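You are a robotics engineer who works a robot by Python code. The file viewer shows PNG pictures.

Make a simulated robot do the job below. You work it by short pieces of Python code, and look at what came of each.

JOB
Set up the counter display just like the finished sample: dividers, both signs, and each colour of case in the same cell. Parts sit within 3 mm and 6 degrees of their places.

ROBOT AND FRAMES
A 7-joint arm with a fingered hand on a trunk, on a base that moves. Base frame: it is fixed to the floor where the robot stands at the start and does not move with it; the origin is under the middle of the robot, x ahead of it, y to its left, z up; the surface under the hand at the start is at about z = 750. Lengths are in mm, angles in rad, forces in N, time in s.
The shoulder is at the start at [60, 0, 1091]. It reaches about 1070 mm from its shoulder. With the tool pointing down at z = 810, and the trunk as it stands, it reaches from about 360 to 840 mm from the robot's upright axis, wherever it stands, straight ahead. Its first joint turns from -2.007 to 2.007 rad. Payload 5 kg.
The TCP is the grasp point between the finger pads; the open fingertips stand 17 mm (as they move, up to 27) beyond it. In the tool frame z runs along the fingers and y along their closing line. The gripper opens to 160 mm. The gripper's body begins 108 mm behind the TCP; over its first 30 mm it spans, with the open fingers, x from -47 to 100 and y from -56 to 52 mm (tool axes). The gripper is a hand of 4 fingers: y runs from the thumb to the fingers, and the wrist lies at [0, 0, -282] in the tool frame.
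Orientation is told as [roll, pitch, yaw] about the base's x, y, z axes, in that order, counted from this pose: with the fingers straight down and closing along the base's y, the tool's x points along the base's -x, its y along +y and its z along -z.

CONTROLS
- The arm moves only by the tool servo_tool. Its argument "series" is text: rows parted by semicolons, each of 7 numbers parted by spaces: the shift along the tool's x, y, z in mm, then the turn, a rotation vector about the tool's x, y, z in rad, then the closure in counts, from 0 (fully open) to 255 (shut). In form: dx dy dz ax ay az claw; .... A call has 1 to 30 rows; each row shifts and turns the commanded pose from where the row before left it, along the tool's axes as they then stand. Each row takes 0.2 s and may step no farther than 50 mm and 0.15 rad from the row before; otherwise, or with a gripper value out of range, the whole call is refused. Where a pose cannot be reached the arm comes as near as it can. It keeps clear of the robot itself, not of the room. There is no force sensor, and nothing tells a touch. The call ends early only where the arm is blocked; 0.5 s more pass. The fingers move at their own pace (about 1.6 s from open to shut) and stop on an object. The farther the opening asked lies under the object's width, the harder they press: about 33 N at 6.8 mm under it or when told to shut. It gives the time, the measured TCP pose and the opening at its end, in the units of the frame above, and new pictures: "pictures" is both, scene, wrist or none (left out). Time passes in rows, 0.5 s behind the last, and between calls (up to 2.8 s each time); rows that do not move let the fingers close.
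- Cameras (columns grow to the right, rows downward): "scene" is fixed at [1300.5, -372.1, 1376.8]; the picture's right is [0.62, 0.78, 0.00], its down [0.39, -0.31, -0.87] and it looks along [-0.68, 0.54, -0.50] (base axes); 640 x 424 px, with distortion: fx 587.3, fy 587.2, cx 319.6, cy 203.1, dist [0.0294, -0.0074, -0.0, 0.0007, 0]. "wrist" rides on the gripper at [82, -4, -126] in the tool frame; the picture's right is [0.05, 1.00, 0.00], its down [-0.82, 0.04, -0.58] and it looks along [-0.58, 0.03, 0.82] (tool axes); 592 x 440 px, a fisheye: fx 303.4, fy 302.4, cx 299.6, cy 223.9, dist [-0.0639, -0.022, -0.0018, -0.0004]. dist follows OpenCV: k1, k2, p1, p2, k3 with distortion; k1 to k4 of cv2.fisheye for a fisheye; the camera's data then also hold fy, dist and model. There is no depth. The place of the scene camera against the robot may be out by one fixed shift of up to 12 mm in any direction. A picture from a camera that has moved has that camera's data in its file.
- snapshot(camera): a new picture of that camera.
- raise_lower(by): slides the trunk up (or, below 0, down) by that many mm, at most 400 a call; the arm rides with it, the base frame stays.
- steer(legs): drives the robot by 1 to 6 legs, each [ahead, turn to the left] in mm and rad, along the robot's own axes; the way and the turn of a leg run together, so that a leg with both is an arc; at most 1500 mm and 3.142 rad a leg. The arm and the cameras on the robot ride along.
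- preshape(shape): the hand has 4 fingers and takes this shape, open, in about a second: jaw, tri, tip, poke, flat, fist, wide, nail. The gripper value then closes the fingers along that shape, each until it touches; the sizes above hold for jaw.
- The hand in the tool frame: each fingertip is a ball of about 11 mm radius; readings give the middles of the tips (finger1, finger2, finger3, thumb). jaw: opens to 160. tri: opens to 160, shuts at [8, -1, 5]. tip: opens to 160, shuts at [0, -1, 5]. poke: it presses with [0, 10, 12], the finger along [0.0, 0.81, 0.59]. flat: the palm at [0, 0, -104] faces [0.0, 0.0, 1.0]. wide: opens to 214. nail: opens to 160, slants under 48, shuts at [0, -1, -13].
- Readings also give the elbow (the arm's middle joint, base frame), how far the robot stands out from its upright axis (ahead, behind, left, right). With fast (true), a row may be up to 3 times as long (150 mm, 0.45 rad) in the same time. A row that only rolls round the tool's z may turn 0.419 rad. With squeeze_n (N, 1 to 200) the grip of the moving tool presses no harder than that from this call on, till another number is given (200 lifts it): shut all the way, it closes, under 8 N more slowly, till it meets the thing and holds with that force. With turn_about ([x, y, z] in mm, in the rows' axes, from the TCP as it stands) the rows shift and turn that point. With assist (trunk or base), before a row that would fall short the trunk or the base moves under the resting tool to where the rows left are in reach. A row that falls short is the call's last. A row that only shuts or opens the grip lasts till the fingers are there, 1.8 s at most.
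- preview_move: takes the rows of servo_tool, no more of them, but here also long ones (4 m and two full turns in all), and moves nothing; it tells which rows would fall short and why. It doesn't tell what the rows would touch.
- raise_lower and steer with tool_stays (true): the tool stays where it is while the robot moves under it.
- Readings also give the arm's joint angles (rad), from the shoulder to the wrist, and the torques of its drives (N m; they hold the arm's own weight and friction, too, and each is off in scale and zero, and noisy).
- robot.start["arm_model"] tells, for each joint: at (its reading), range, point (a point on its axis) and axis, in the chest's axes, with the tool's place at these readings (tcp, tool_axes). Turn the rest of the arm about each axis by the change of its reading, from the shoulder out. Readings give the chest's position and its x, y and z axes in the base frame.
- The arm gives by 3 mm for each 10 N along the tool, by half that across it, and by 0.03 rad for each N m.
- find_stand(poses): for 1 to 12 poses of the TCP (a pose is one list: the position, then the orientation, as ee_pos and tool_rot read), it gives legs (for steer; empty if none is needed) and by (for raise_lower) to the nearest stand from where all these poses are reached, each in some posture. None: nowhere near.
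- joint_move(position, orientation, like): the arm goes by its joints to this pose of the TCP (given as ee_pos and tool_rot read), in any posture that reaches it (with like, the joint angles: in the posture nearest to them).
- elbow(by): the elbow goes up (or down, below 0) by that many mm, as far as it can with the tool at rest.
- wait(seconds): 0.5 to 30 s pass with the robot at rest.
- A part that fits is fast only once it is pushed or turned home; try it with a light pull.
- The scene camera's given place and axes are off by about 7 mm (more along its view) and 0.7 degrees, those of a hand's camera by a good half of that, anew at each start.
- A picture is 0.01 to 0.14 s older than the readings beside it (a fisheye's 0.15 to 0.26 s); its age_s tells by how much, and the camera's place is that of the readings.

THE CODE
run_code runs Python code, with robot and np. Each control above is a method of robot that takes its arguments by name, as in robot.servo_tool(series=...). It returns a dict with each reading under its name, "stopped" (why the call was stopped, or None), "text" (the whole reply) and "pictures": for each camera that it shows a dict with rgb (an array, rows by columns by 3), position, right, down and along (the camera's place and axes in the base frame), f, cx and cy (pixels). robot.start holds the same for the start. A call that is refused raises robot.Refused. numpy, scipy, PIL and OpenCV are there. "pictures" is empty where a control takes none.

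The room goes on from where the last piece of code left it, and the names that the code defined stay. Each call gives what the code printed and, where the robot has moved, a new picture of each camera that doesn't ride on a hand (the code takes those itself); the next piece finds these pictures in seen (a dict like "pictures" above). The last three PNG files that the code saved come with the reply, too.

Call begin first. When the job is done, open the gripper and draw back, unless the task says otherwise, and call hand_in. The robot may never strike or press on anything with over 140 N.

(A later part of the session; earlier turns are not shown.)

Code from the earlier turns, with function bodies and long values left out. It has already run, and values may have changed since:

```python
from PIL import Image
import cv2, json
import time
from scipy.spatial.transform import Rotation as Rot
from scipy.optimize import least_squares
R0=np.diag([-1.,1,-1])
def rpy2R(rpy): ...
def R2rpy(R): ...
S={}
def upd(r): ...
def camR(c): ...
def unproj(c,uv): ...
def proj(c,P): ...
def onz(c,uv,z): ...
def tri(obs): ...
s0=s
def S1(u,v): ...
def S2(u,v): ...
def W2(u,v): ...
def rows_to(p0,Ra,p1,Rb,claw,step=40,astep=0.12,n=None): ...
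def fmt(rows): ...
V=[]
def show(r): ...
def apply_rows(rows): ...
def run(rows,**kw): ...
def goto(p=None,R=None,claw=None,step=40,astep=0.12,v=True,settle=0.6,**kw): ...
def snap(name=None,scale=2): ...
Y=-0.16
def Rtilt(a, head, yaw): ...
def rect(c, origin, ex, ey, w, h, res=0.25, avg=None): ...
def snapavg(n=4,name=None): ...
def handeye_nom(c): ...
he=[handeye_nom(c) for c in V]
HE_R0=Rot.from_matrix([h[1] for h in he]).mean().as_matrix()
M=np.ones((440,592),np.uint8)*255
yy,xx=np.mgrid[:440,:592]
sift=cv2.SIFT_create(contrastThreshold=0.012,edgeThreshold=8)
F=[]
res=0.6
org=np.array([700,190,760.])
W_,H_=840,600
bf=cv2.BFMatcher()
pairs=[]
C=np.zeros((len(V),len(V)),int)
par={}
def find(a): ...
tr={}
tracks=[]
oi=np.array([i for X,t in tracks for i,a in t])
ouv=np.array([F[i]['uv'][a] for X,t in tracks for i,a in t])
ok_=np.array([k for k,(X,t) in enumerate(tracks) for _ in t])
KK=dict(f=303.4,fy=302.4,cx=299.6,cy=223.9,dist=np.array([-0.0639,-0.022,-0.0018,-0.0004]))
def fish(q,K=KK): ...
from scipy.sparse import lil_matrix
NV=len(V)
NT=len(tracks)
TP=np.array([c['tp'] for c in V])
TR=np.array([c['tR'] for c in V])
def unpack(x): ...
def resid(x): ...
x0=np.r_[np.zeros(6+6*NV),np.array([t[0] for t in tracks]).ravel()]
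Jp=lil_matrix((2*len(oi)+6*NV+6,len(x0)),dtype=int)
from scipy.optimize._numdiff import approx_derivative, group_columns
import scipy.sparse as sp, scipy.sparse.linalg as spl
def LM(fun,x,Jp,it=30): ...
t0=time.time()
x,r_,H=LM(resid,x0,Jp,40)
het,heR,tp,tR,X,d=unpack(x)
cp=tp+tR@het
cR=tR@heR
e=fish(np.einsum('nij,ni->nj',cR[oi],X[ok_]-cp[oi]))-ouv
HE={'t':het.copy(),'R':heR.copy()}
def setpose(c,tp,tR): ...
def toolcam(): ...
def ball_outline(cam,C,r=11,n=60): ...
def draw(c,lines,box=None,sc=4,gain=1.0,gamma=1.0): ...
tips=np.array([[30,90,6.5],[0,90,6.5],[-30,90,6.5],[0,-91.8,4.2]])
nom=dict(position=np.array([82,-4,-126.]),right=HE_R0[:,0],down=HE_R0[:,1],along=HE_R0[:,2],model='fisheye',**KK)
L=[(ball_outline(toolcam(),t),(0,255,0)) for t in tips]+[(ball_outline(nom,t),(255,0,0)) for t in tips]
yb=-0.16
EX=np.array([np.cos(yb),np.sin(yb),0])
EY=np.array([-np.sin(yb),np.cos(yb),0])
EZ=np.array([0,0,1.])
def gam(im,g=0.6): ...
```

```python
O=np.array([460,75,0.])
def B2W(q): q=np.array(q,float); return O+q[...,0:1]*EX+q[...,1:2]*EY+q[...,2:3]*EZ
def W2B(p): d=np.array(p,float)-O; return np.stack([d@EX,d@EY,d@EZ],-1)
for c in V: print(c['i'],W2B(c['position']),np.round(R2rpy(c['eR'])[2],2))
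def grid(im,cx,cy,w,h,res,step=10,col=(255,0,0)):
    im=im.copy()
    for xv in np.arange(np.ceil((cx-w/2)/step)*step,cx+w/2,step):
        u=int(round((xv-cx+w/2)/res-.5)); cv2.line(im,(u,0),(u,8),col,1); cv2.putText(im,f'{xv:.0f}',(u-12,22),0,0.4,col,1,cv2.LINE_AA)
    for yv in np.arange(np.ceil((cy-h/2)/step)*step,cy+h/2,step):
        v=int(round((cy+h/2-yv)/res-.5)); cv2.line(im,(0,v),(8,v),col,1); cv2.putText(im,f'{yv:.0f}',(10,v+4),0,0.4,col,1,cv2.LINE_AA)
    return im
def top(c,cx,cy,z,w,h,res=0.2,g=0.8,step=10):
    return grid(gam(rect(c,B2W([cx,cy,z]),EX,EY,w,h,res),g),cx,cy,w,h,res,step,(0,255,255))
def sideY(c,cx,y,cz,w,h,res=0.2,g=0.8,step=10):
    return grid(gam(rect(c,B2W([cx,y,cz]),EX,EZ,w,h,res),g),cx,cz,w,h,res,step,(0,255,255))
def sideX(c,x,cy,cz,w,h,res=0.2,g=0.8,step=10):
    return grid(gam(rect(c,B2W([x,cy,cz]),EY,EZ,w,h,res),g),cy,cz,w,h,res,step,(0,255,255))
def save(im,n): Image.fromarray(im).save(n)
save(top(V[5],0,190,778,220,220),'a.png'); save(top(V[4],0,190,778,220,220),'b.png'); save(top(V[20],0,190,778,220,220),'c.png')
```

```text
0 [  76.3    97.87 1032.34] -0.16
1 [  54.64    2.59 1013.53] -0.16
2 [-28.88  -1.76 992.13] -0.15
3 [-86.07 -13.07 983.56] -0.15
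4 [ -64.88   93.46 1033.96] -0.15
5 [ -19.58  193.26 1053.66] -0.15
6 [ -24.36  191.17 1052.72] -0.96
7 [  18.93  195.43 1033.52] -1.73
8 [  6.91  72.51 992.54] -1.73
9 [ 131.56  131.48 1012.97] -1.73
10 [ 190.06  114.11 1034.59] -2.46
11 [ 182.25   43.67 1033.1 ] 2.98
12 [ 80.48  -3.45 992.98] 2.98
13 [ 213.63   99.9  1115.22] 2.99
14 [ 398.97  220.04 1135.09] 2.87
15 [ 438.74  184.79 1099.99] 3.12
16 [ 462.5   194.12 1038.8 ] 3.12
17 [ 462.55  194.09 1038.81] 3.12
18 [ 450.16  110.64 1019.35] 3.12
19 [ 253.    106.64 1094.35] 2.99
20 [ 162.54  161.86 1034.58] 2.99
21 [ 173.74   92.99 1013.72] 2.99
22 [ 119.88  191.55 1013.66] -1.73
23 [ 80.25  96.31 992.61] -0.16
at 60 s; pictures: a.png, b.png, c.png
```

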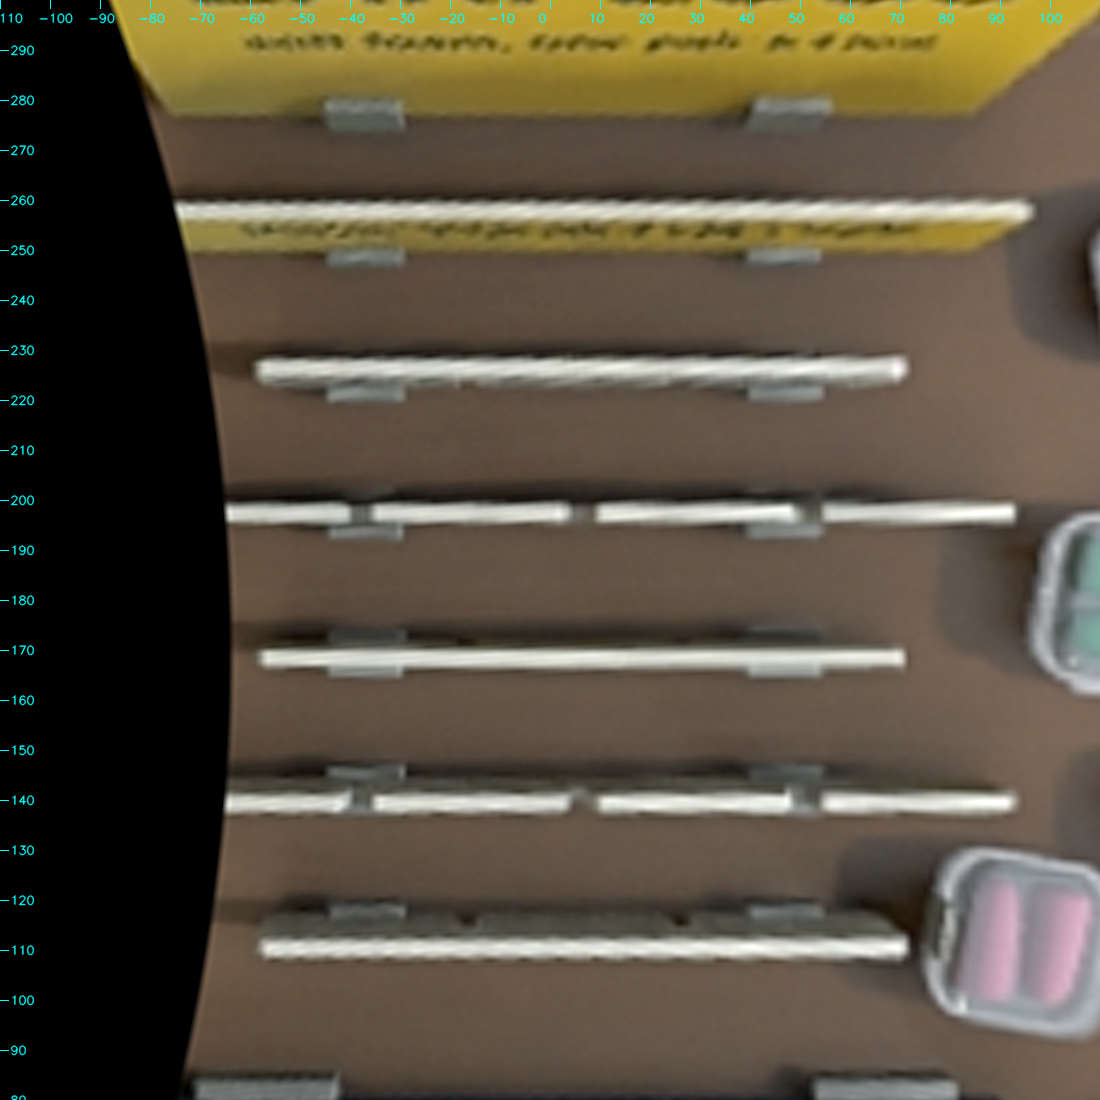

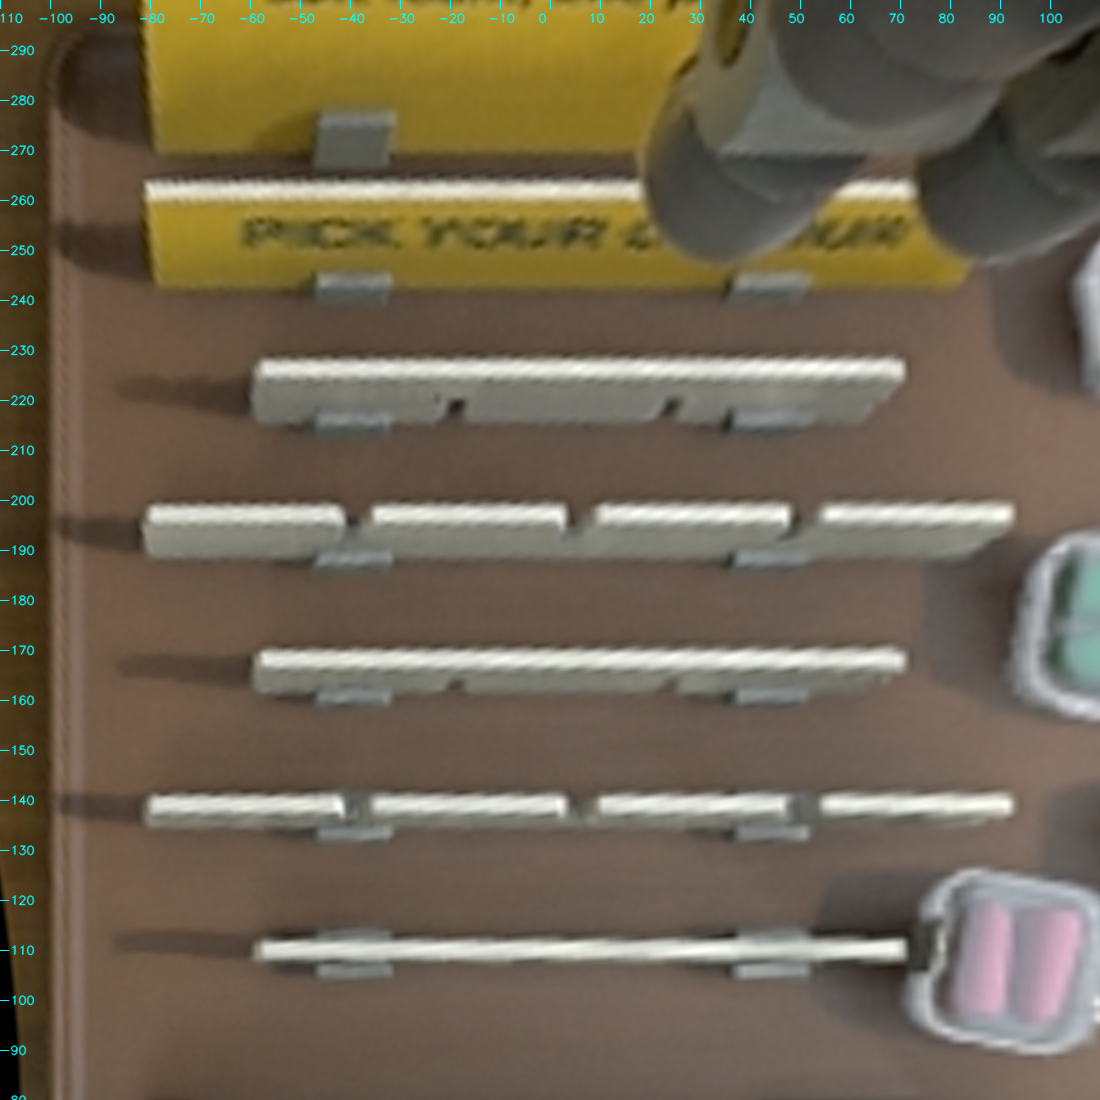

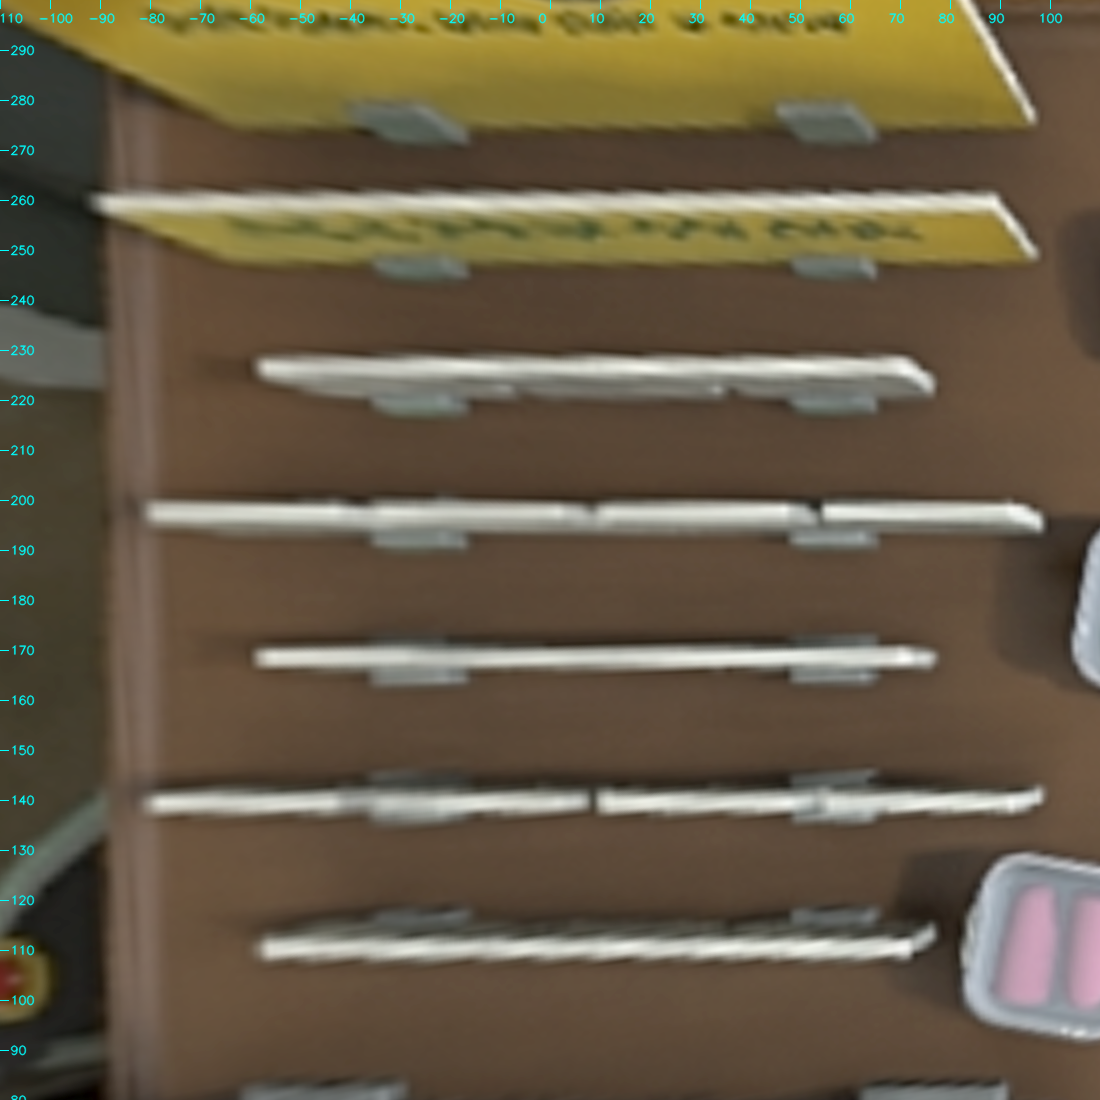

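```python
save(np.vstack([sideY(V[3],6,108.8,768,200,45,0.16),sideY(V[12],6,108.8,768,200,45,0.16),sideY(V[3],6,137.7,768,200,45,0.16),sideY(V[12],6,137.7,768,200,45,0.16)]),'a.png')
save(np.vstack([sideY(V[3],6,253.7,775,200,55,0.16),sideY(V[4],6,282.7,810,200,125,0.16)]),'b.png')
save(np.vstack([sideX(V[3],95.2,0,768,170,45,0.14,0.5),sideX(V[8],95.2,0,768,170,45,0.14,0.5),sideX(V[12],-82,0,768,170,45,0.14,0.6)]),'c.png')
```

```text
at 60 s; pictures: a.png, b.png, c.png
```

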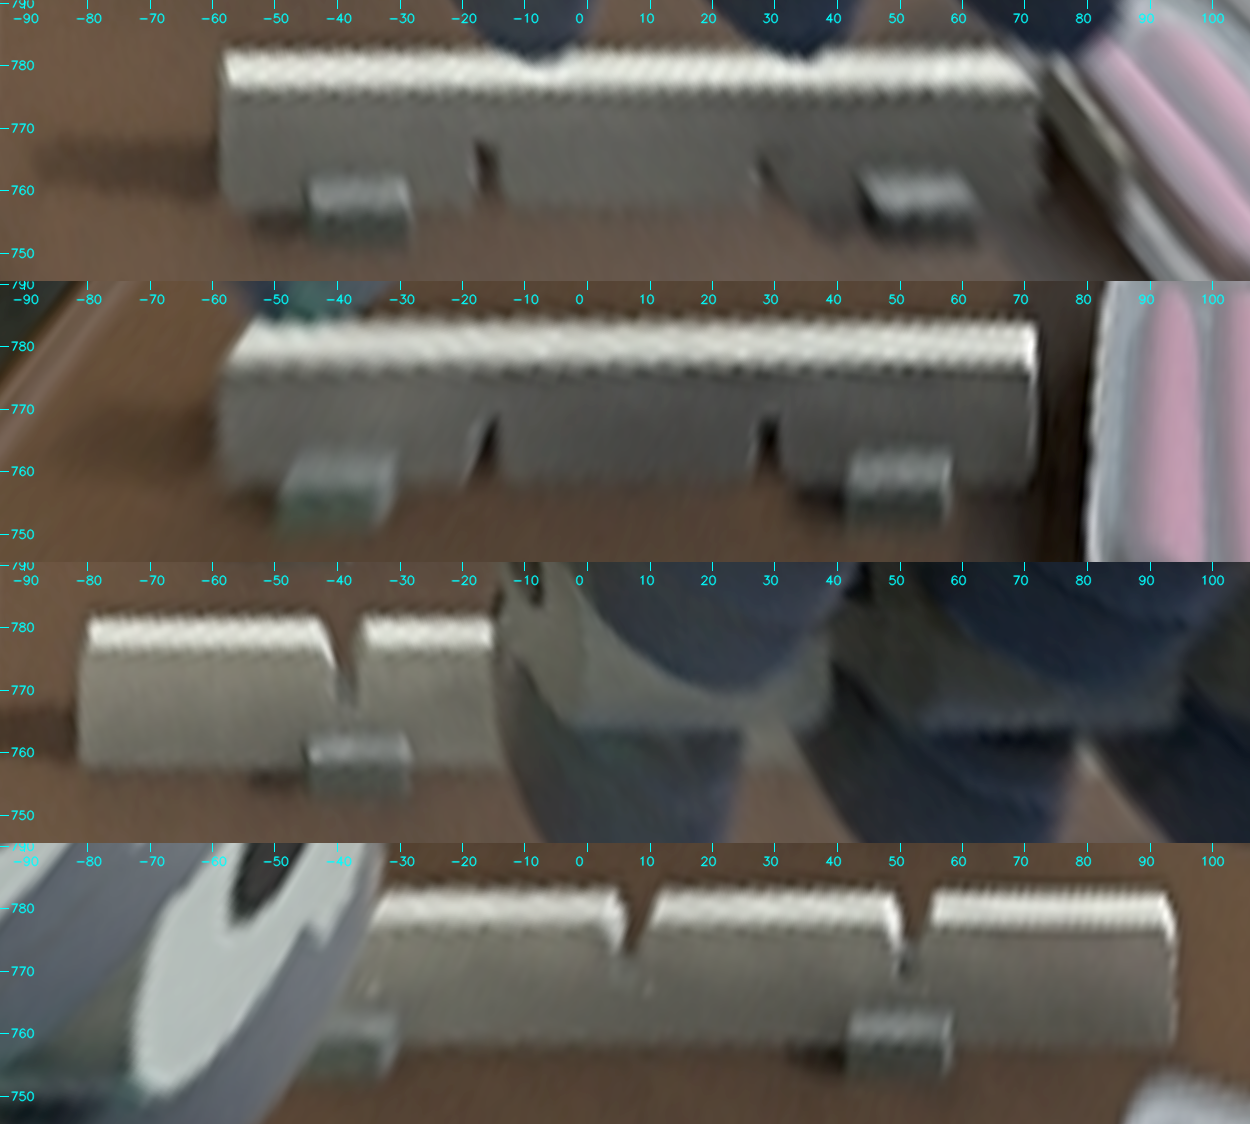

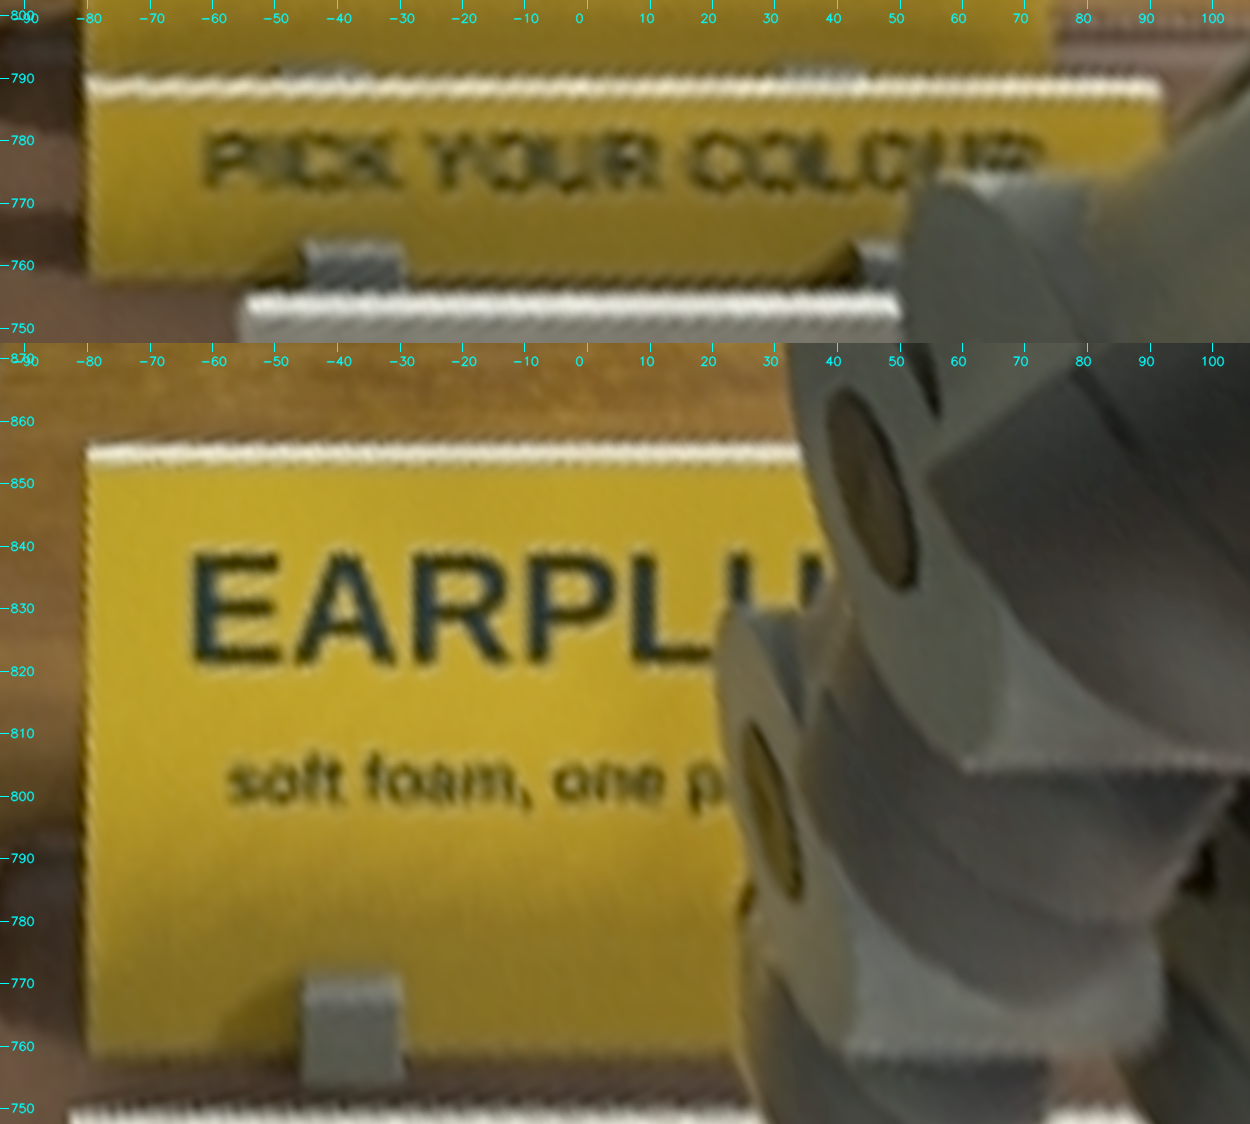

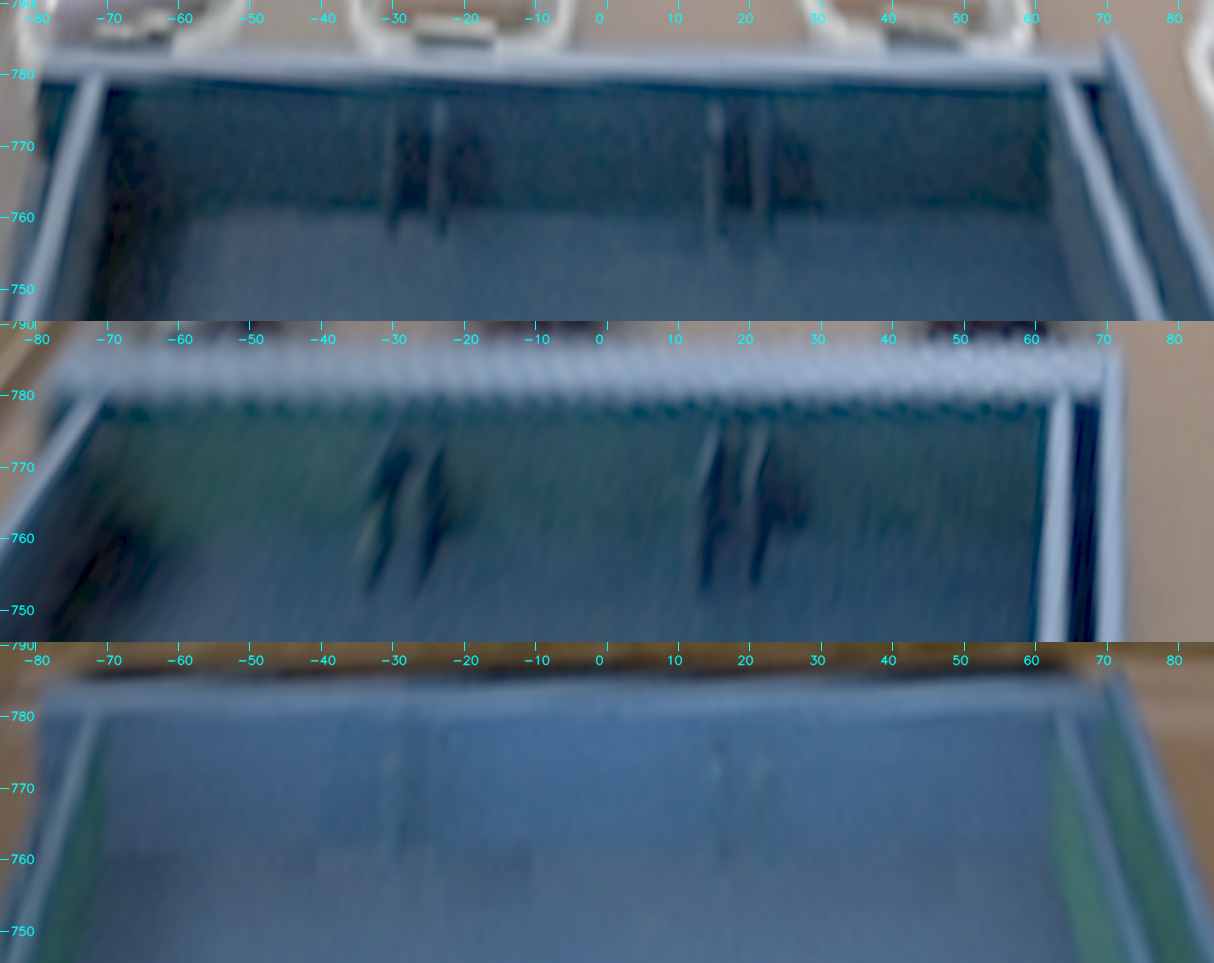

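```python
goto([640,100,1000],[0,0,-0.67],v=False,settle=0)
P=np.array([880,-60,1080.])
d=P-np.array(s0['position']); d/=np.linalg.norm(d)
xt=d; yt=np.array([0.62,0.78,0]); yt-=xt*(yt@xt); yt/=np.linalg.norm(yt); zt=np.cross(xt,yt); Rs=np.stack([xt,yt,zt],1); print(Rs)
rows=rows_to(S['cp'],S['cR'],P,Rs,0); print(robot.preview_move(series=fmt(rows))['text'])
```

```text
[[-0.7   0.6   0.39]
 [ 0.52  0.8  -0.31]
 [-0.49 -0.01 -0.87]]
every row is in reach
fingertips at the last pose, as now bent (base frame): [[917.0, 25.0, 1059.0], [938.0, 9.0, 1074.0], [959.0, -6.0, 1089.0], [828.0, -136.0, 1079.0]]
at 61 s; pictures: scene
```

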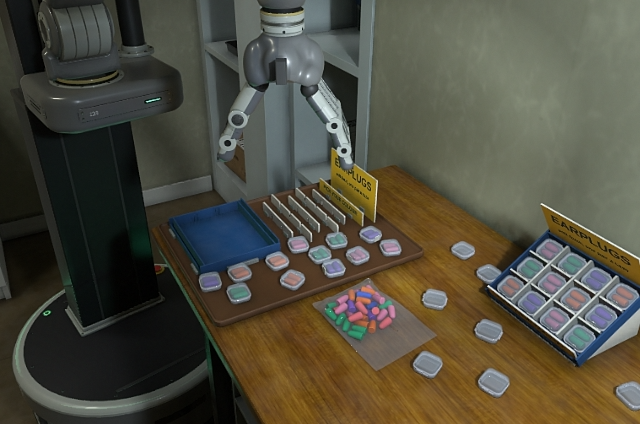

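```python
goto(P,Rs)
def grip(claw,n=1,**kw):
    r=run([[0,0,0,0,0,0,claw]]*n,**kw); r=upd(robot.wait(seconds=0.5)); return r
def scene(n=3):
    cs=[robot.snapshot(camera='scene')['pictures']['scene'] for _ in range(n)]
    c=dict(cs[0]); c['rgb']=np.mean([k['rgb'] for k in cs],0).round().astype(np.uint8); return c
ims=[];ws=[]
for sh,cls in (('jaw',[243]),('tip',[243,190]),('nail',[243,190])):
    upd(robot.preshape(shape=sh)); S['claw']=0
    for cl in cls:
        r=grip(cl); print(sh,cl,r['opening'],r['fingertips'])
        sc_=scene(); R=S['R']
        ims.append(gam(rect(sc_,S['p']+R@[0,0,-50],R[:,1],-R[:,2],150,190,0.35),0.7)); ws.append(snap()['rgb'])
save(np.vstack([np.hstack(ims[:3]),np.hstack(ims[3:]+[ims[0]*0])]),'a.png')
save(np.vstack([np.hstack(ws[:2]),np.hstack(ws[2:4]),np.hstack([ws[4],ws[4]*0])]),'b.png')
```

```text
at [ 883.8  -62.5 1080. ] [-0.017, -0.51, -0.63] err [ 3.8 -2.5  0. ] aerr [0.003, 0.005, 0.008] open 160.1 q7 -1.166
jaw 243 6.9 [[29.1, 14.0, 6.5], [0.6, 14.7, 6.7], [-30.1, 14.5, 5.8], [0.3, -15.8, 3.3]]
tip 243 7.3 [[30.1, 125.0, -15.2], [-0.1, 13.3, 6.1], [-29.6, 124.9, -15.1], [-0.2, -17.0, 4.1]]
tip 190 40.7 [[30.1, 125.0, -15.2], [0.3, 30.9, 5.6], [-29.6, 124.9, -15.1], [0.0, -32.8, 4.3]]
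nail 243 7.4 [[30.1, 125.0, -15.2], [0.1, 14.2, -11.4], [-29.6, 124.9, -15.1], [0.1, -17.5, -14.2]]
nail 190 38.4 [[30.1, 125.0, -15.2], [0.6, 30.8, -12.3], [-29.6, 124.9, -15.1], [-0.5, -34.0, -13.7]]
at 81 s; pictures: scene, a.png, b.png
```

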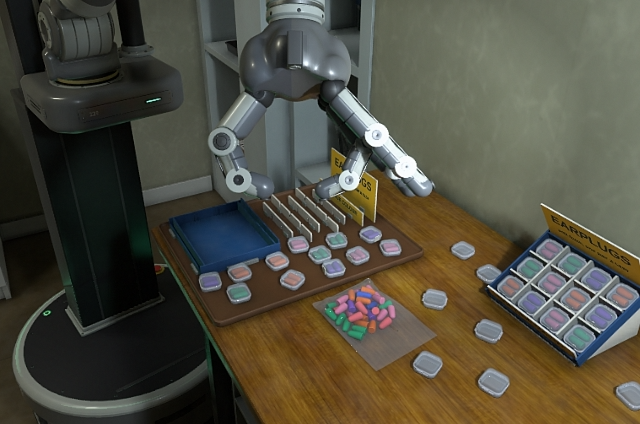

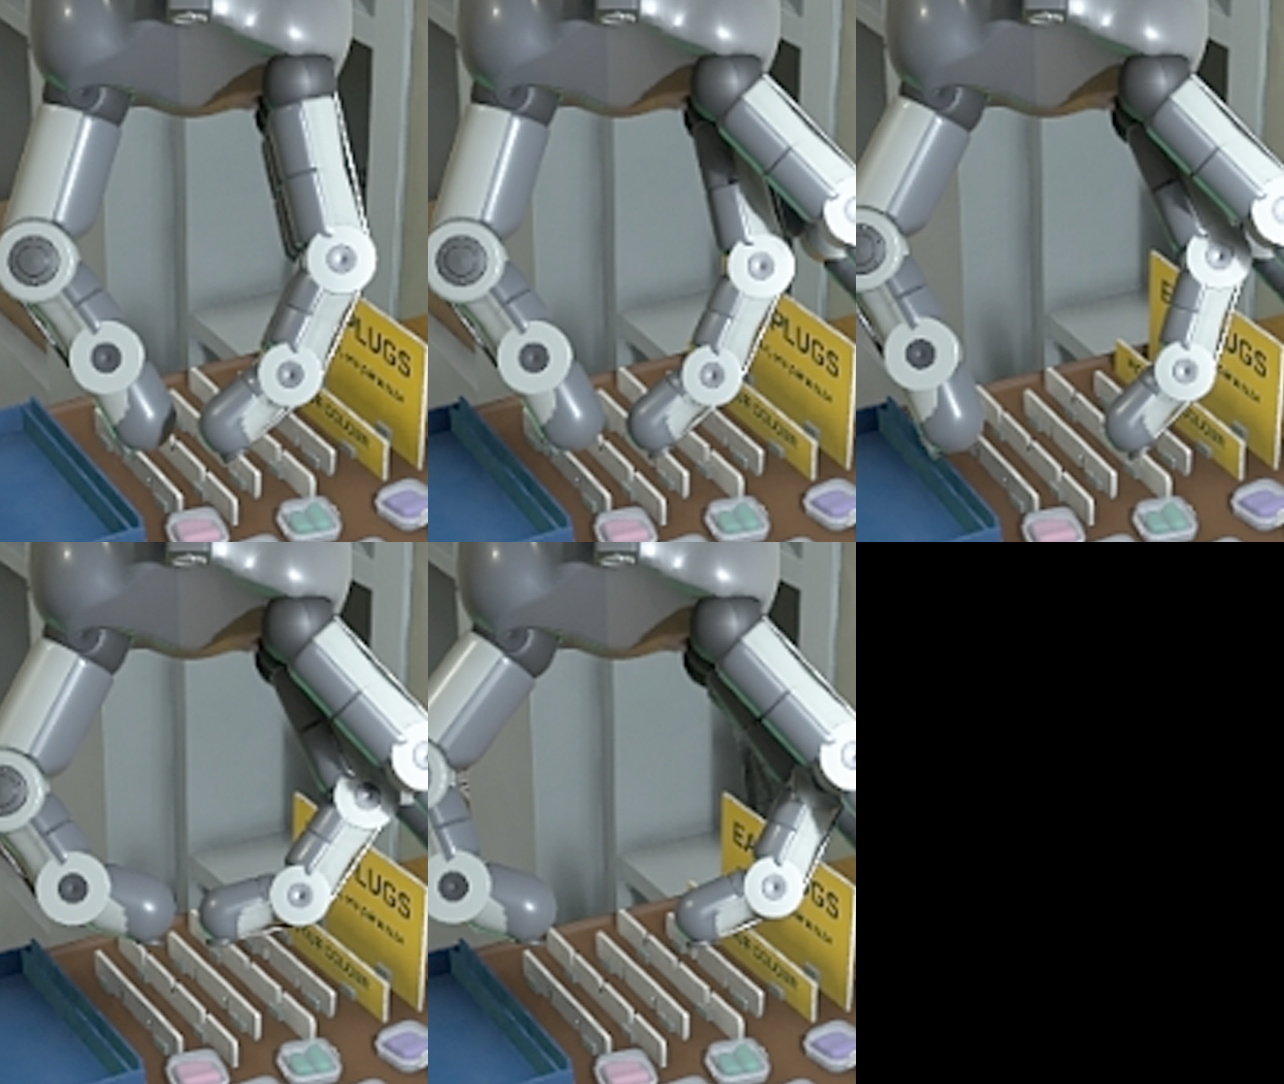

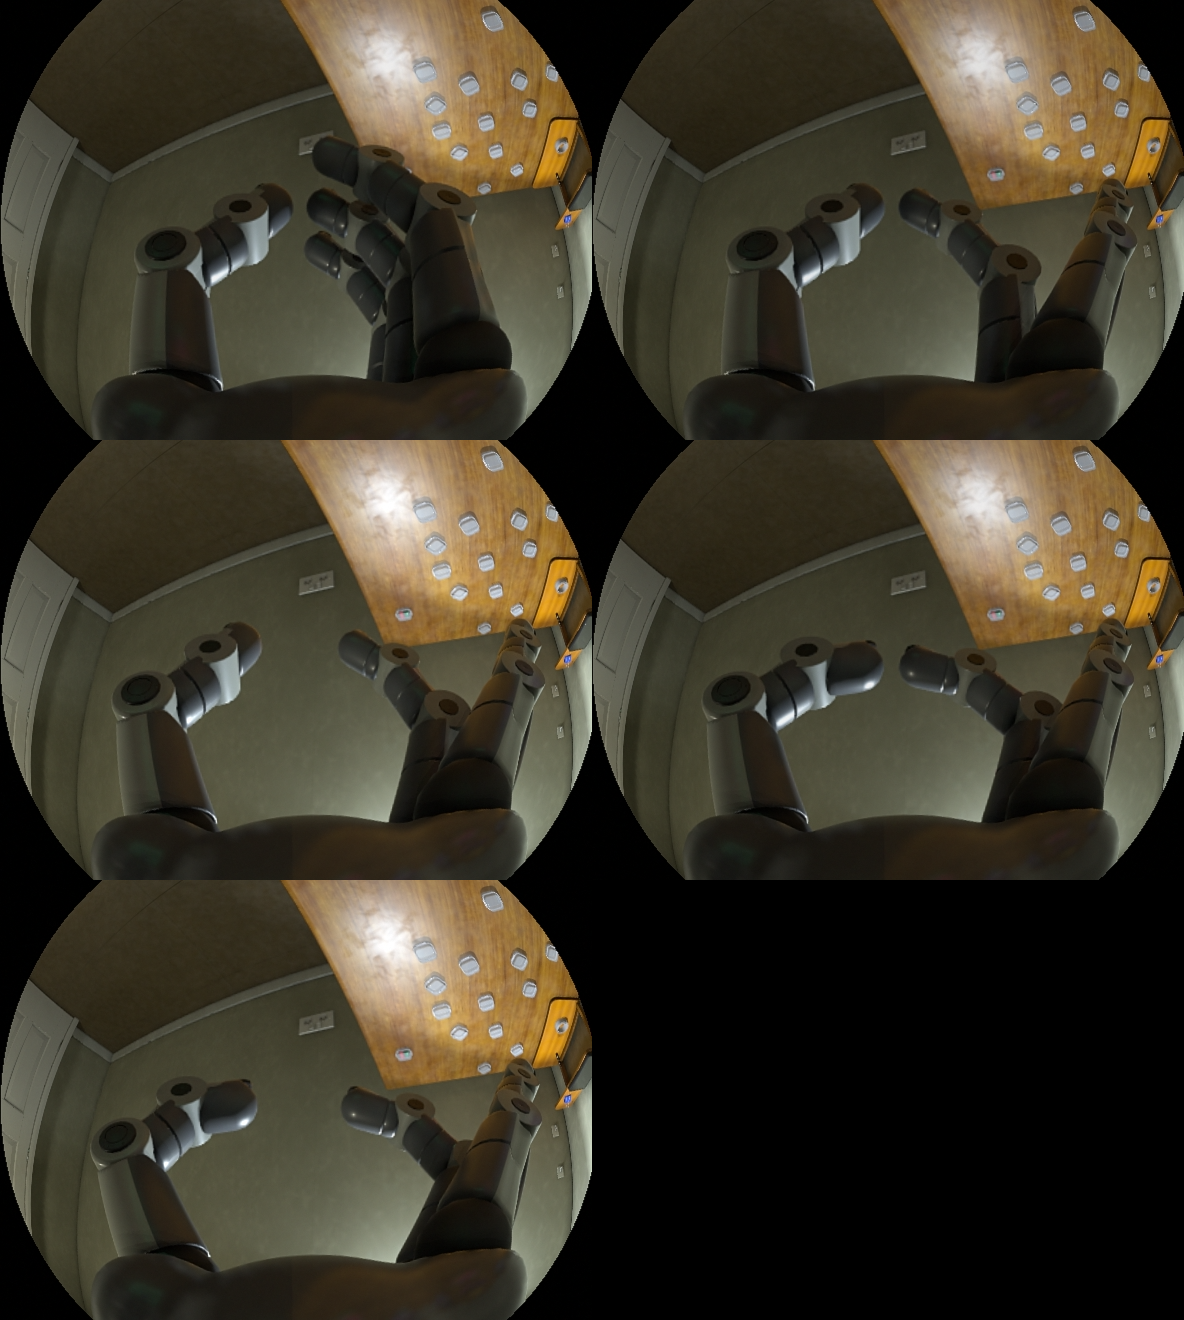

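```python
upd(robot.preshape(shape='jaw')); S['claw']=0
goto([620,80,1000],[0,0,Y])
from scipy.ndimage import map_coordinates, gaussian_filter1d
def lum(c):
    if 'g' not in c: c['g']=(c['rgb'].astype(float)@[.3,.5,.2])
    return c['g']
def ridge(c,A,Bp,nrm,half,search=2.0,chunk=10,mask=None,minc=6):
    # bright strip centred on segment A-B (world), across-direction nrm, half width half. returns list of (uv,offset,width,contrast,s)
    A=np.array(A,float);Bp=np.array(Bp,float);L=np.linalg.norm(Bp-A);t=(Bp-A)/L
    n=max(1,int(L/chunk)); o=np.arange(-half-search-2,half+search+2.01,0.1); out=[]
    g=lum(c)
    for k in range(n):
        s=np.linspace(k*L/n,(k+1)*L/n,14)
        P=A+s[:,None,None]*t+o[None,:,None]*nrm
        uv=proj(c,P.reshape(-1,3))
        if uv.min()<2 or uv[:,0].max()>589 or uv[:,1].max()>437 or np.hypot(uv[:,0]-299.6,uv[:,1]-223.9).max()>285: continue
        if mask is not None and (mask[uv[:,1].astype(int),uv[:,0].astype(int)]==0).any(): continue
        pr=map_coordinates(g,[uv[:,1],uv[:,0]],order=3,prefilter=True,mode='nearest').reshape(len(s),-1).mean(0) if False else cv2.remap(g.astype(np.float32),uv[:,0].reshape(len(s),-1).astype(np.float32),uv[:,1].reshape(len(s),-1).astype(np.float32),cv2.INTER_CUBIC).mean(0)
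        d=gaussian_filter1d(pr,3,order=1)*10
        w=int(round(half/0.1)); sc=np.minimum(d[:-2*w],-d[2*w:])*1.0+0.25*(d[:-2*w]-d[2*w:]); oc=o[w:-w]
        ok=np.abs(oc)<=search; i=np.argmax(np.where(ok,sc,-1e9)); 
        def pk(dd,j):
            lo,hi=max(j-8,1),min(j+9,len(dd)-1); j=lo+np.argmax(dd[lo:hi]); den=dd[j-1]-2*dd[j]+dd[j+1]
            return o[j]+(0.1*0.5*(dd[j-1]-dd[j+1])/den if den<0 else 0)*(abs(0.5*(dd[j-1]-dd[j+1])/den)<1 if den<0 else 0),dd[j]
        e1,c1=pk(d,i); e2,c2=pk(-d,i+2*w)
        if min(c1,c2)<minc: continue
        Pm=A+s.mean()*t+(e1+e2)/2*nrm
        out.append((proj(c,Pm)[0],(e1+e2)/2,e2-e1,min(c1,c2),s.mean()))
    return out
# lines: name:(axis, pos, z, from, to, half)
LN={'left':('y',-83.2,780,-68,60,1.2),'right':('y',96.4,780,-68,60,1.2),'backin':('x',63.6,780,-78,92,1.2),'backout':('x',71.0,783,-78,92,1.2),'frontin':('x',-71.6,780,-78,92,1.2),
    'S1':('x',110.4,777.5,-55,68,1.6),'L1':('x',139.3,777.5,-78,90,1.6),'S2':('x',168.3,777.5,-55,68,1.6),'L2':('x',197.3,777.5,-78,90,1.6),'S3':('x',226.3,777.5,-55,68,1.6),'ss':('x',255.3,786.5,-76,88,1.6),'bs':('x',284.3,853.5,-76,88,1.6)}
def seg(l):
    ax,pos,z,a,b,h=l[:6]
    if ax=='x': return B2W([a,pos,z]),B2W([b,pos,z]),EY
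    return B2W([pos,a,z]),B2W([pos,b,z]),EX
LO=[]
for c in V[:24]:
    if c['i'] in (13,14,15,16,17,18,19): continue
    row=[]
    for nm,l in LN.items():
        A,Bp,nr=seg(l); o=ridge(c,A,Bp,nr,l[5],mask=M)
        if len(o)>=3:
            off=np.array([k[1] for k in o]); med=np.median(off); o=[k for k in o if abs(k[1]-med)<0.7]
            row.append(f"{nm}:{med:+.1f}/{np.median([k[2] for k in o]):.1f}({len(o)})")
            LO+=[(c['i'],nm,k[0]) for k in o]
    print(c['i'],' '.join(row))
```

```text
at [619.1  77.7 999.7] [-0.002, 0.004, -0.153] err [-0.9 -2.3 -0.3] aerr [-0.001, 0.004, 0.007] open 159.7 q7 -1.506
0 right:+0.3/2.8(8) backin:+0.2/2.5(5) backout:-0.4/2.7(5) frontin:-1.0/3.8(3) L1:+0.2/3.2(5) S2:+0.3/3.1(3) L2:+0.3/3.2(6) S3:+0.4/3.1(5) ss:+1.1/3.0(8) bs:+0.1/2.5(3)
1 right:+0.4/2.8(8) backin:+0.2/2.6(7) backout:+0.9/2.5(8) frontin:+0.0/2.3(7) S1:-0.0/3.1(6) L1:+0.2/3.2(9) S2:+0.3/3.1(8) L2:+0.3/3.2(8) S3:+0.5/3.1(5) ss:+1.6/3.1(5)
2 right:+0.3/2.8(12) backin:+0.1/2.6(16) backout:+0.9/2.4(16) frontin:+0.2/2.2(15) S1:-0.1/3.2(9) L1:-0.0/3.2(11) S2:+0.0/3.2(8) L2:+0.0/3.1(11) S3:-0.0/3.1(10) ss:+1.1/3.1(10)
3 left:-0.1/3.0(12) right:+0.4/3.1(9) backin:-0.3/2.7(17) backout:+0.6/2.2(17) frontin:-0.1/2.4(17) S1:-0.6/3.2(3) L1:-0.4/3.2(5) S2:-0.3/3.2(3) L2:-0.3/3.2(7) S3:-0.1/3.3(7) ss:+1.2/3.3(10) bs:-1.7/4.4(5)
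4 left:-0.0/3.1(12) right:+0.3/3.2(8) backin:+0.2/2.2(13) backout:-0.7/2.6(17) frontin:-0.1/2.4(7) S1:-0.3/3.2(12) L1:-0.0/3.2(16) S2:+0.0/3.2(12) L2:+0.1/3.2(16) S3:+0.3/3.1(12) ss:+1.0/3.1(8) bs:-0.0/2.5(8)
5 right:+0.4/2.8(12) backin:-0.1/2.5(5) backout:-1.7/2.5(16) frontin:-0.3/3.3(12) S1:-0.2/3.2(12) L1:-0.1/3.2(14) S2:-0.0/3.1(12) L2:+0.1/3.4(14) S3:+0.2/3.2(12) ss:+0.4/3.2(15) bs:+0.2/2.6(15)
6 left:-0.3/2.5(12) right:+0.3/3.1(12) backin:-0.3/2.5(4) backout:-1.7/2.6(17) frontin:-0.9/3.6(6) S1:-0.3/3.3(12) L1:-0.1/3.3(16) S2:+0.0/3.3(12) L2:-0.0/3.4(15) S3:+0.1/3.2(10) ss:+0.4/3.1(10) bs:+0.1/2.6(8)
7 left:-0.9/3.3(12) right:+0.5/3.2(11) backin:-0.3/2.2(7) backout:-1.8/2.7(17) frontin:-0.9/3.5(16) S1:-0.2/3.3(12) L1:-0.1/3.2(16) S2:-0.1/3.2(12) L2:-0.0/3.2(16) S3:+0.0/3.1(7)
8 left:-0.5/3.0(12) right:+0.4/2.8(12) backin:+0.0/2.2(17) backout:-0.4/2.6(17) frontin:-0.3/2.8(12)
9 left:-1.7/3.6(6) right:+0.1/2.9(10) backin:-0.3/2.4(17) backout:-1.4/2.5(17) frontin:-0.8/2.9(8) S1:-0.3/3.2(12) L1:-0.2/3.2(16) S2:-0.1/3.1(8)
10 left:-1.8/3.6(3) right:-0.2/3.0(12) backin:+0.2/2.5(6) backout:-0.7/2.8(10) frontin:-0.7/3.4(12) S1:+0.0/3.3(6) L1:+0.1/3.2(11) S2:+0.2/3.1(12) L2:+0.2/3.1(16) S3:+0.3/3.1(12) ss:+0.9/2.9(16)
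11 left:-1.1/3.4(6) right:-0.1/3.2(12) backin:-0.4/3.2(17) backout:+0.4/2.7(8) frontin:-0.2/2.6(5) S1:-0.0/3.3(12) L1:+0.2/3.2(16) S2:+0.3/3.1(5) L2:+0.5/3.3(3) ss:+1.4/3.0(6) bs:-0.2/3.1(16)
12 left:-0.9/3.3(11) right:+0.3/2.8(8) backin:+0.2/2.5(16) backout:+1.1/2.4(17) frontin:-0.1/2.3(17) S1:+0.0/3.2(9) L1:+0.2/3.2(11) S2:+0.3/3.1(11) L2:+0.3/3.1(16) S3:+0.3/3.1(12) ss:+1.5/3.2(12)
20 left:-1.2/3.1(3) right:+0.0/2.8(12) backin:-0.0/2.6(3) backout:-1.5/2.8(17) S1:-0.2/3.3(12) L1:+0.2/3.3(16) S2:+0.3/3.1(12) L2:+0.2/3.3(15) S3:+0.4/3.2(12) ss:+0.9/3.2(16)
21 left:-1.3/2.8(5) right:-0.2/3.0(8) backin:+0.1/2.4(6) backout:-0.6/2.9(17) S1:+0.0/3.2(12) L1:+0.2/3.3(16) S2:+0.4/3.2(12) L2:+0.4/3.2(16) bs:-0.0/2.6(9)
22 right:+0.1/3.1(12) backin:-0.5/2.3(6) backout:-2.2/2.4(10) frontin:-0.9/3.8(10) S1:-0.5/3.2(12) L1:-0.3/3.2(16) S2:-0.3/3.1(12) L2:-0.3/3.3(16) S3:-0.2/3.1(8)
23 right:+0.2/2.8(9) backin:+0.1/2.6(4) backout:-0.5/2.7(4) frontin:-0.1/2.6(4) L1:+0.1/3.2(4) L2:+0.3/3.2(5) S3:+0.3/3.1(5) ss:+1.3/3.1(6)
at 85 s; pictures: scene
```

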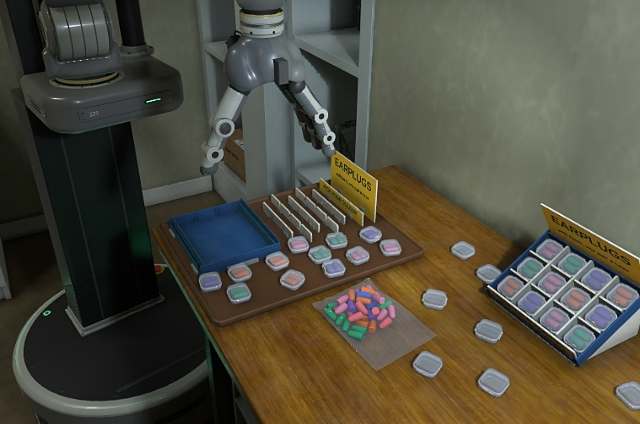

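```python
LN['backout']=('x',70.0,786,-78,92,1.2); LN['ss']=('x',255.3,788,-76,88,1.6)
LO=[]
for c in V[:24]:
    if c['i'] in (13,14,15,16,17,18,19): continue
    for nm,l in LN.items():
        A,Bp,nr=seg(l); o=ridge(c,A,Bp,nr,l[5],mask=M)
        if len(o)>=3:
            med=np.median([k[1] for k in o]); o=[k for k in o if abs(k[1]-med)<0.7]
            if np.median([k[2] for k in o])>(3.05 if l[5]<1.5 else 3.5): continue
            LO+=[(c['i'],nm,k[0]) for k in o]
names=list(LN); li=np.array([names.index(o[1]) for o in LO]); lv=np.array([o[0] for o in LO]); luv=np.array([o[2] for o in LO])
idc=dict(position=np.zeros(3),right=np.array([1.,0,0]),down=np.array([0,1.,0]),along=np.array([0,0,1.]),model='fisheye',**KK)
lray=unproj(idc,luv)
NL=len(names); nb=len(x)
def lines_from(y):
    A=[];D=[]
    for k,nm in enumerate(names):
        ax,pos,z,a,b,h=LN[nm]; dp,dz,dyaw=y[3*k:3*k+3]; dyaw/=100
        if ax=='x': A.append(B2W([6.3,pos+dp,z+dz])); D.append(EX*np.cos(dyaw)+EY*np.sin(dyaw))
        else: A.append(B2W([pos+dp,-4,z+dz])); D.append(EY*np.cos(dyaw)-EX*np.sin(dyaw))
    return np.array(A),np.array(D)
def resid2(xx):
    r1=resid(xx[:nb]); het,heR,tp,tR,X,d=unpack(xx[:nb]); cp=tp+tR@het; cR=tR@heR
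    A,D=lines_from(xx[nb:]); n=np.cross(A[li]-cp[lv],D[li]); n/=np.linalg.norm(n,axis=1)[:,None]
    e=np.einsum('ni,ni->n',n,np.einsum('nij,nj->ni',cR[lv],lray))*300/0.4
    e=np.sign(e)*np.sqrt(np.log1p(e**2))
    return np.r_[r1,e,xx[nb:]/5]
J2=lil_matrix((Jp.shape[0]+len(LO)+3*NL,nb+3*NL),dtype=int); J2[:Jp.shape[0],:nb]=Jp
for n in range(len(LO)):
    rr=Jp.shape[0]+n; J2[rr,:6]=1; J2[rr,6+6*lv[n]:12+6*lv[n]]=1; J2[rr,nb+3*li[n]:nb+3*li[n]+3]=1
for a in range(3*NL): J2[Jp.shape[0]+len(LO)+a,nb+a]=1
x2,r2_,H2=LM(resid2,np.r_[x,np.zeros(3*NL)],J2,25)
het,heR,tp,tR,X,d=unpack(x2[:nb]); print(het,x2[3:6]/300*1000, np.std(r2_[Jp.shape[0]:-3*NL])*0.4)
for k,nm in enumerate(names): y=x2[nb+3*k:nb+3*k+3]; print(nm,round(LN[nm][1]+y[0],2),round(LN[nm][2]+y[1],2),'yaw mrad',round(y[2]*10,1),(li==k).sum())
HE={'t':het.copy(),'R':heR.copy()}
for i,c in enumerate(V[:24]): setpose(c,tp[i],tR[i])
print('vs commanded'); 
for c in V[:24]: print(c['i'],c['ep']-c['cp'],Rot.from_matrix(c['eR']@c['cR'].T).as_rotvec()*1000)
```

```text
[  87.21   -4.12 -133.  ] [ 3.45 -4.55 -1.43] 0.10129823398240972
left -83.47 780.54 yaw mrad 0.9 41
right 96.65 780.52 yaw mrad 1.4 111
backin 63.62 780.27 yaw mrad 1.7 149
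backout 70.72 786.08 yaw mrad 1.9 229
frontin -71.48 780.44 yaw mrad 2.0 92
S1 110.23 777.56 yaw mrad 0.8 141
L1 139.29 777.53 yaw mrad 1.1 198
S2 168.36 777.57 yaw mrad 1.4 142
L2 197.37 777.55 yaw mrad 1.2 180
S3 226.45 777.55 yaw mrad 1.7 117
ss 255.51 787.46 yaw mrad 1.1 122
bs 284.83 852.69 yaw mrad 0.8 59
vs commanded
0 [-1.25 -0.83 -0.03] [ 0.9  -0.48  0.63]
1 [ 1.   -0.88  0.2 ] [ 2.57  1.57 -2.87]
2 [-1.89 -1.49 -0.77] [1.71 0.83 6.23]
3 [-0.57 -2.64  0.77] [2.28 1.72 6.21]
4 [-2.44 -1.    0.82] [2.8  1.04 6.01]
5 [-1.84  0.09  0.38] [2.5  1.63 6.32]
6 [ 0.4  -1.04 -0.23] [ 0.48 -1.51  3.03]
7 [ 0.55 -1.87  0.66] [-0.19 -0.61  1.83]
8 [-0.75 -1.23 -0.49] [ 0.33 -1.73  2.82]
9 [ 1.26 -2.82 -0.42] [0.92 0.09 2.01]
10 [ 1.   -1.02  1.25] [ 0.69 -1.45  0.17]
11 [ 0.36 -1.77 -0.44] [-1.89 -2.15  1.24]
12 [ 2.22 -2.11 -0.59] [-1.42 -2.74  1.35]
13 [ 0.39 -1.4   1.69] [-2.81 -3.09  2.  ]
14 [ 1.68 -0.81  1.65] [0.25 1.76 1.49]
15 [ 1.29 -1.18  1.3 ] [4.45 1.91 2.36]
16 [ 1.26 -0.75  0.09] [4.25 1.9  2.54]
17 [ 1.28 -0.77  0.1 ] [4.35 2.05 2.67]
18 [ 0.84 -1.2   0.61] [4.46 1.66 2.61]
19 [ 0.36 -0.78  0.83] [ 1.29 -3.45  5.75]
20 [-0.25 -1.97  0.85] [ 1.28 -4.61  5.26]
21 [ 0.06 -1.64  0.05] [ 1.39 -4.5   5.36]
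22 [ 0.03 -1.92  0.67] [-2.8  -3.46  1.81]
23 [ 1.6  -2.31 -0.44] [-1.74 -1.27  4.85]
at 85 s; pictures: none, as the robot has not moved
```

```python
O=B2W([6.59,-3.93,0]); yb=-0.1586; EX=np.array([np.cos(yb),np.sin(yb),0]); EY=np.array([-np.sin(yb),np.cos(yb),0]); RB=np.stack([EX,EY,EZ],1)
LN={'left':('y',-90.06,780.5,-64,64,1.2),'right':('y',90.06,780.5,-64,64,1.2),'backin':('x',67.55,780.4,-85,85,1.1),'backout':('x',74.65,786.05,-85,85,1.2),'frontin':('x',-67.55,780.4,-85,85,1.1),
    'S1':('x',114.16,777.55,-62,62,1.6),'L1':('x',143.22,777.55,-84,84,1.6),'S2':('x',172.29,777.55,-62,62,1.6),'L2':('x',201.3,777.55,-84,84,1.6),'S3':('x',230.38,777.55,-62,62,1.6),'ss':('x',259.44,787.46,-83,83,1.6),'bs':('x',288.76,852.7,-83,83,1.6)}
def Rb(yaw=0,roll=0,pitch=0): return RB@Rot.from_euler('xyz',[roll,pitch,0]).as_matrix()@Rot.from_euler('z',yaw).as_matrix()@R0
def bpose(p,R): return W2B(p),Rot.from_matrix(RB.T@R@R0.T).as_euler('zxy')[[1,2,0]]
def localize(c,use=None,v=True,search=2.5):
    use=list(LN) if use is None else use
    p0=c['tp'].copy(); Rr=c['tR'].copy(); setpose(c,p0,Rr); d=np.zeros(6)
    for it in range(3):
        ob=[];cnt={}
        for nm in use:
            l=LN[nm]; A,Bp,nr=seg(l); o=ridge(c,A,Bp,nr,l[5],search=search if it==0 else 1.0,chunk=8)
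            o=[k for k in o if (1.8<k[2]<3.1 if l[5]<1.5 else 2.6<k[2]<3.6)]
            if len(o)>=2: ob+=[(A,(Bp-A)/np.linalg.norm(Bp-A),k[0]) for k in o]; cnt[nm]=len(o)
        if not ob: print('no lines'); return c
        A=np.array([o[0] for o in ob]);D=np.array([o[1] for o in ob]);ray=unproj(idc,[o[2] for o in ob])
        def f(d,raw=False):
            tp=p0+d[:3]; tR=Rot.from_rotvec(d[3:]/300).as_matrix()@Rr
            n=np.cross(A-(tp+tR@HE['t']),D); n/=np.linalg.norm(n,axis=1)[:,None]
            e=np.einsum('ni,ni->n',n,ray@(tR@HE['R']).T)*300
            if raw: return e
            e=e/0.4; e=np.sign(e)*np.sqrt(np.log1p(e**2))
            return np.r_[e,d/np.array([.7,.7,.7,.3,.3,.3])]
        s=least_squares(f,d); d=s.x
        setpose(c,p0+d[:3],Rot.from_rotvec(d[3:]/300).as_matrix()@Rr)
    e=f(d,True); cov=np.linalg.inv(s.jac.T@s.jac); c['sig']=np.sqrt(np.diag(RB.T@cov[:3,:3]@RB))
    if v:
        b,a=bpose(c['ep'],c['eR']); print('loc',b,'ang mrad',(a*1000).round(1),'sig',c['sig'],'mad',np.median(np.abs(e)).round(2),cnt,'d',RB.T@d[:3])
    return c
def look(name=None,n=2,use=None,v=True):
    c=snapavg(n,name); return localize(c,use,v)
S['cp']=S['cp']+np.array([0.2,-1.4,0.3])
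grip(244)
goto(B2W([-22,143.2,880]),Rb()); goto(B2W([-22,143.2,808]),Rb(),step=20)
c=look('a.png'); print(S['r']['fingertips'])
```

```text
at [466.9 212.7 879.2] [0.0, 0.002, -0.153] err [ 0.13 -2.25 -0.8 ] aerr [0.0, 0.002, 0.006] open 7.0 q7 -0.934
at [466.8 213.2 809.1] [0.0, 0.003, -0.153] err [ 0.03 -1.75  1.1 ] aerr [0.0, 0.003, 0.006] open 7.0 q7 -0.803
loc [-20.52 141.57 808.56] ang mrad [-0.7  2.6  5.4] sig [0.11 0.05 0.08] mad 0.07 {'left': 16, 'backin': 6, 'backout': 16, 'frontin': 20, 'S1': 8, 'L1': 19, 'S2': 3, 'L2': 5, 'S3': 5, 'ss': 7, 'bs': 2} d [ 1.18  0.1  -0.54]
[[30.2, 13.4, 5.9], [-0.3, 13.7, 6.0], [-29.9, 14.5, 6.2], [0.0, -16.6, 3.2]]
at 93 s; pictures: scene, a.png
```

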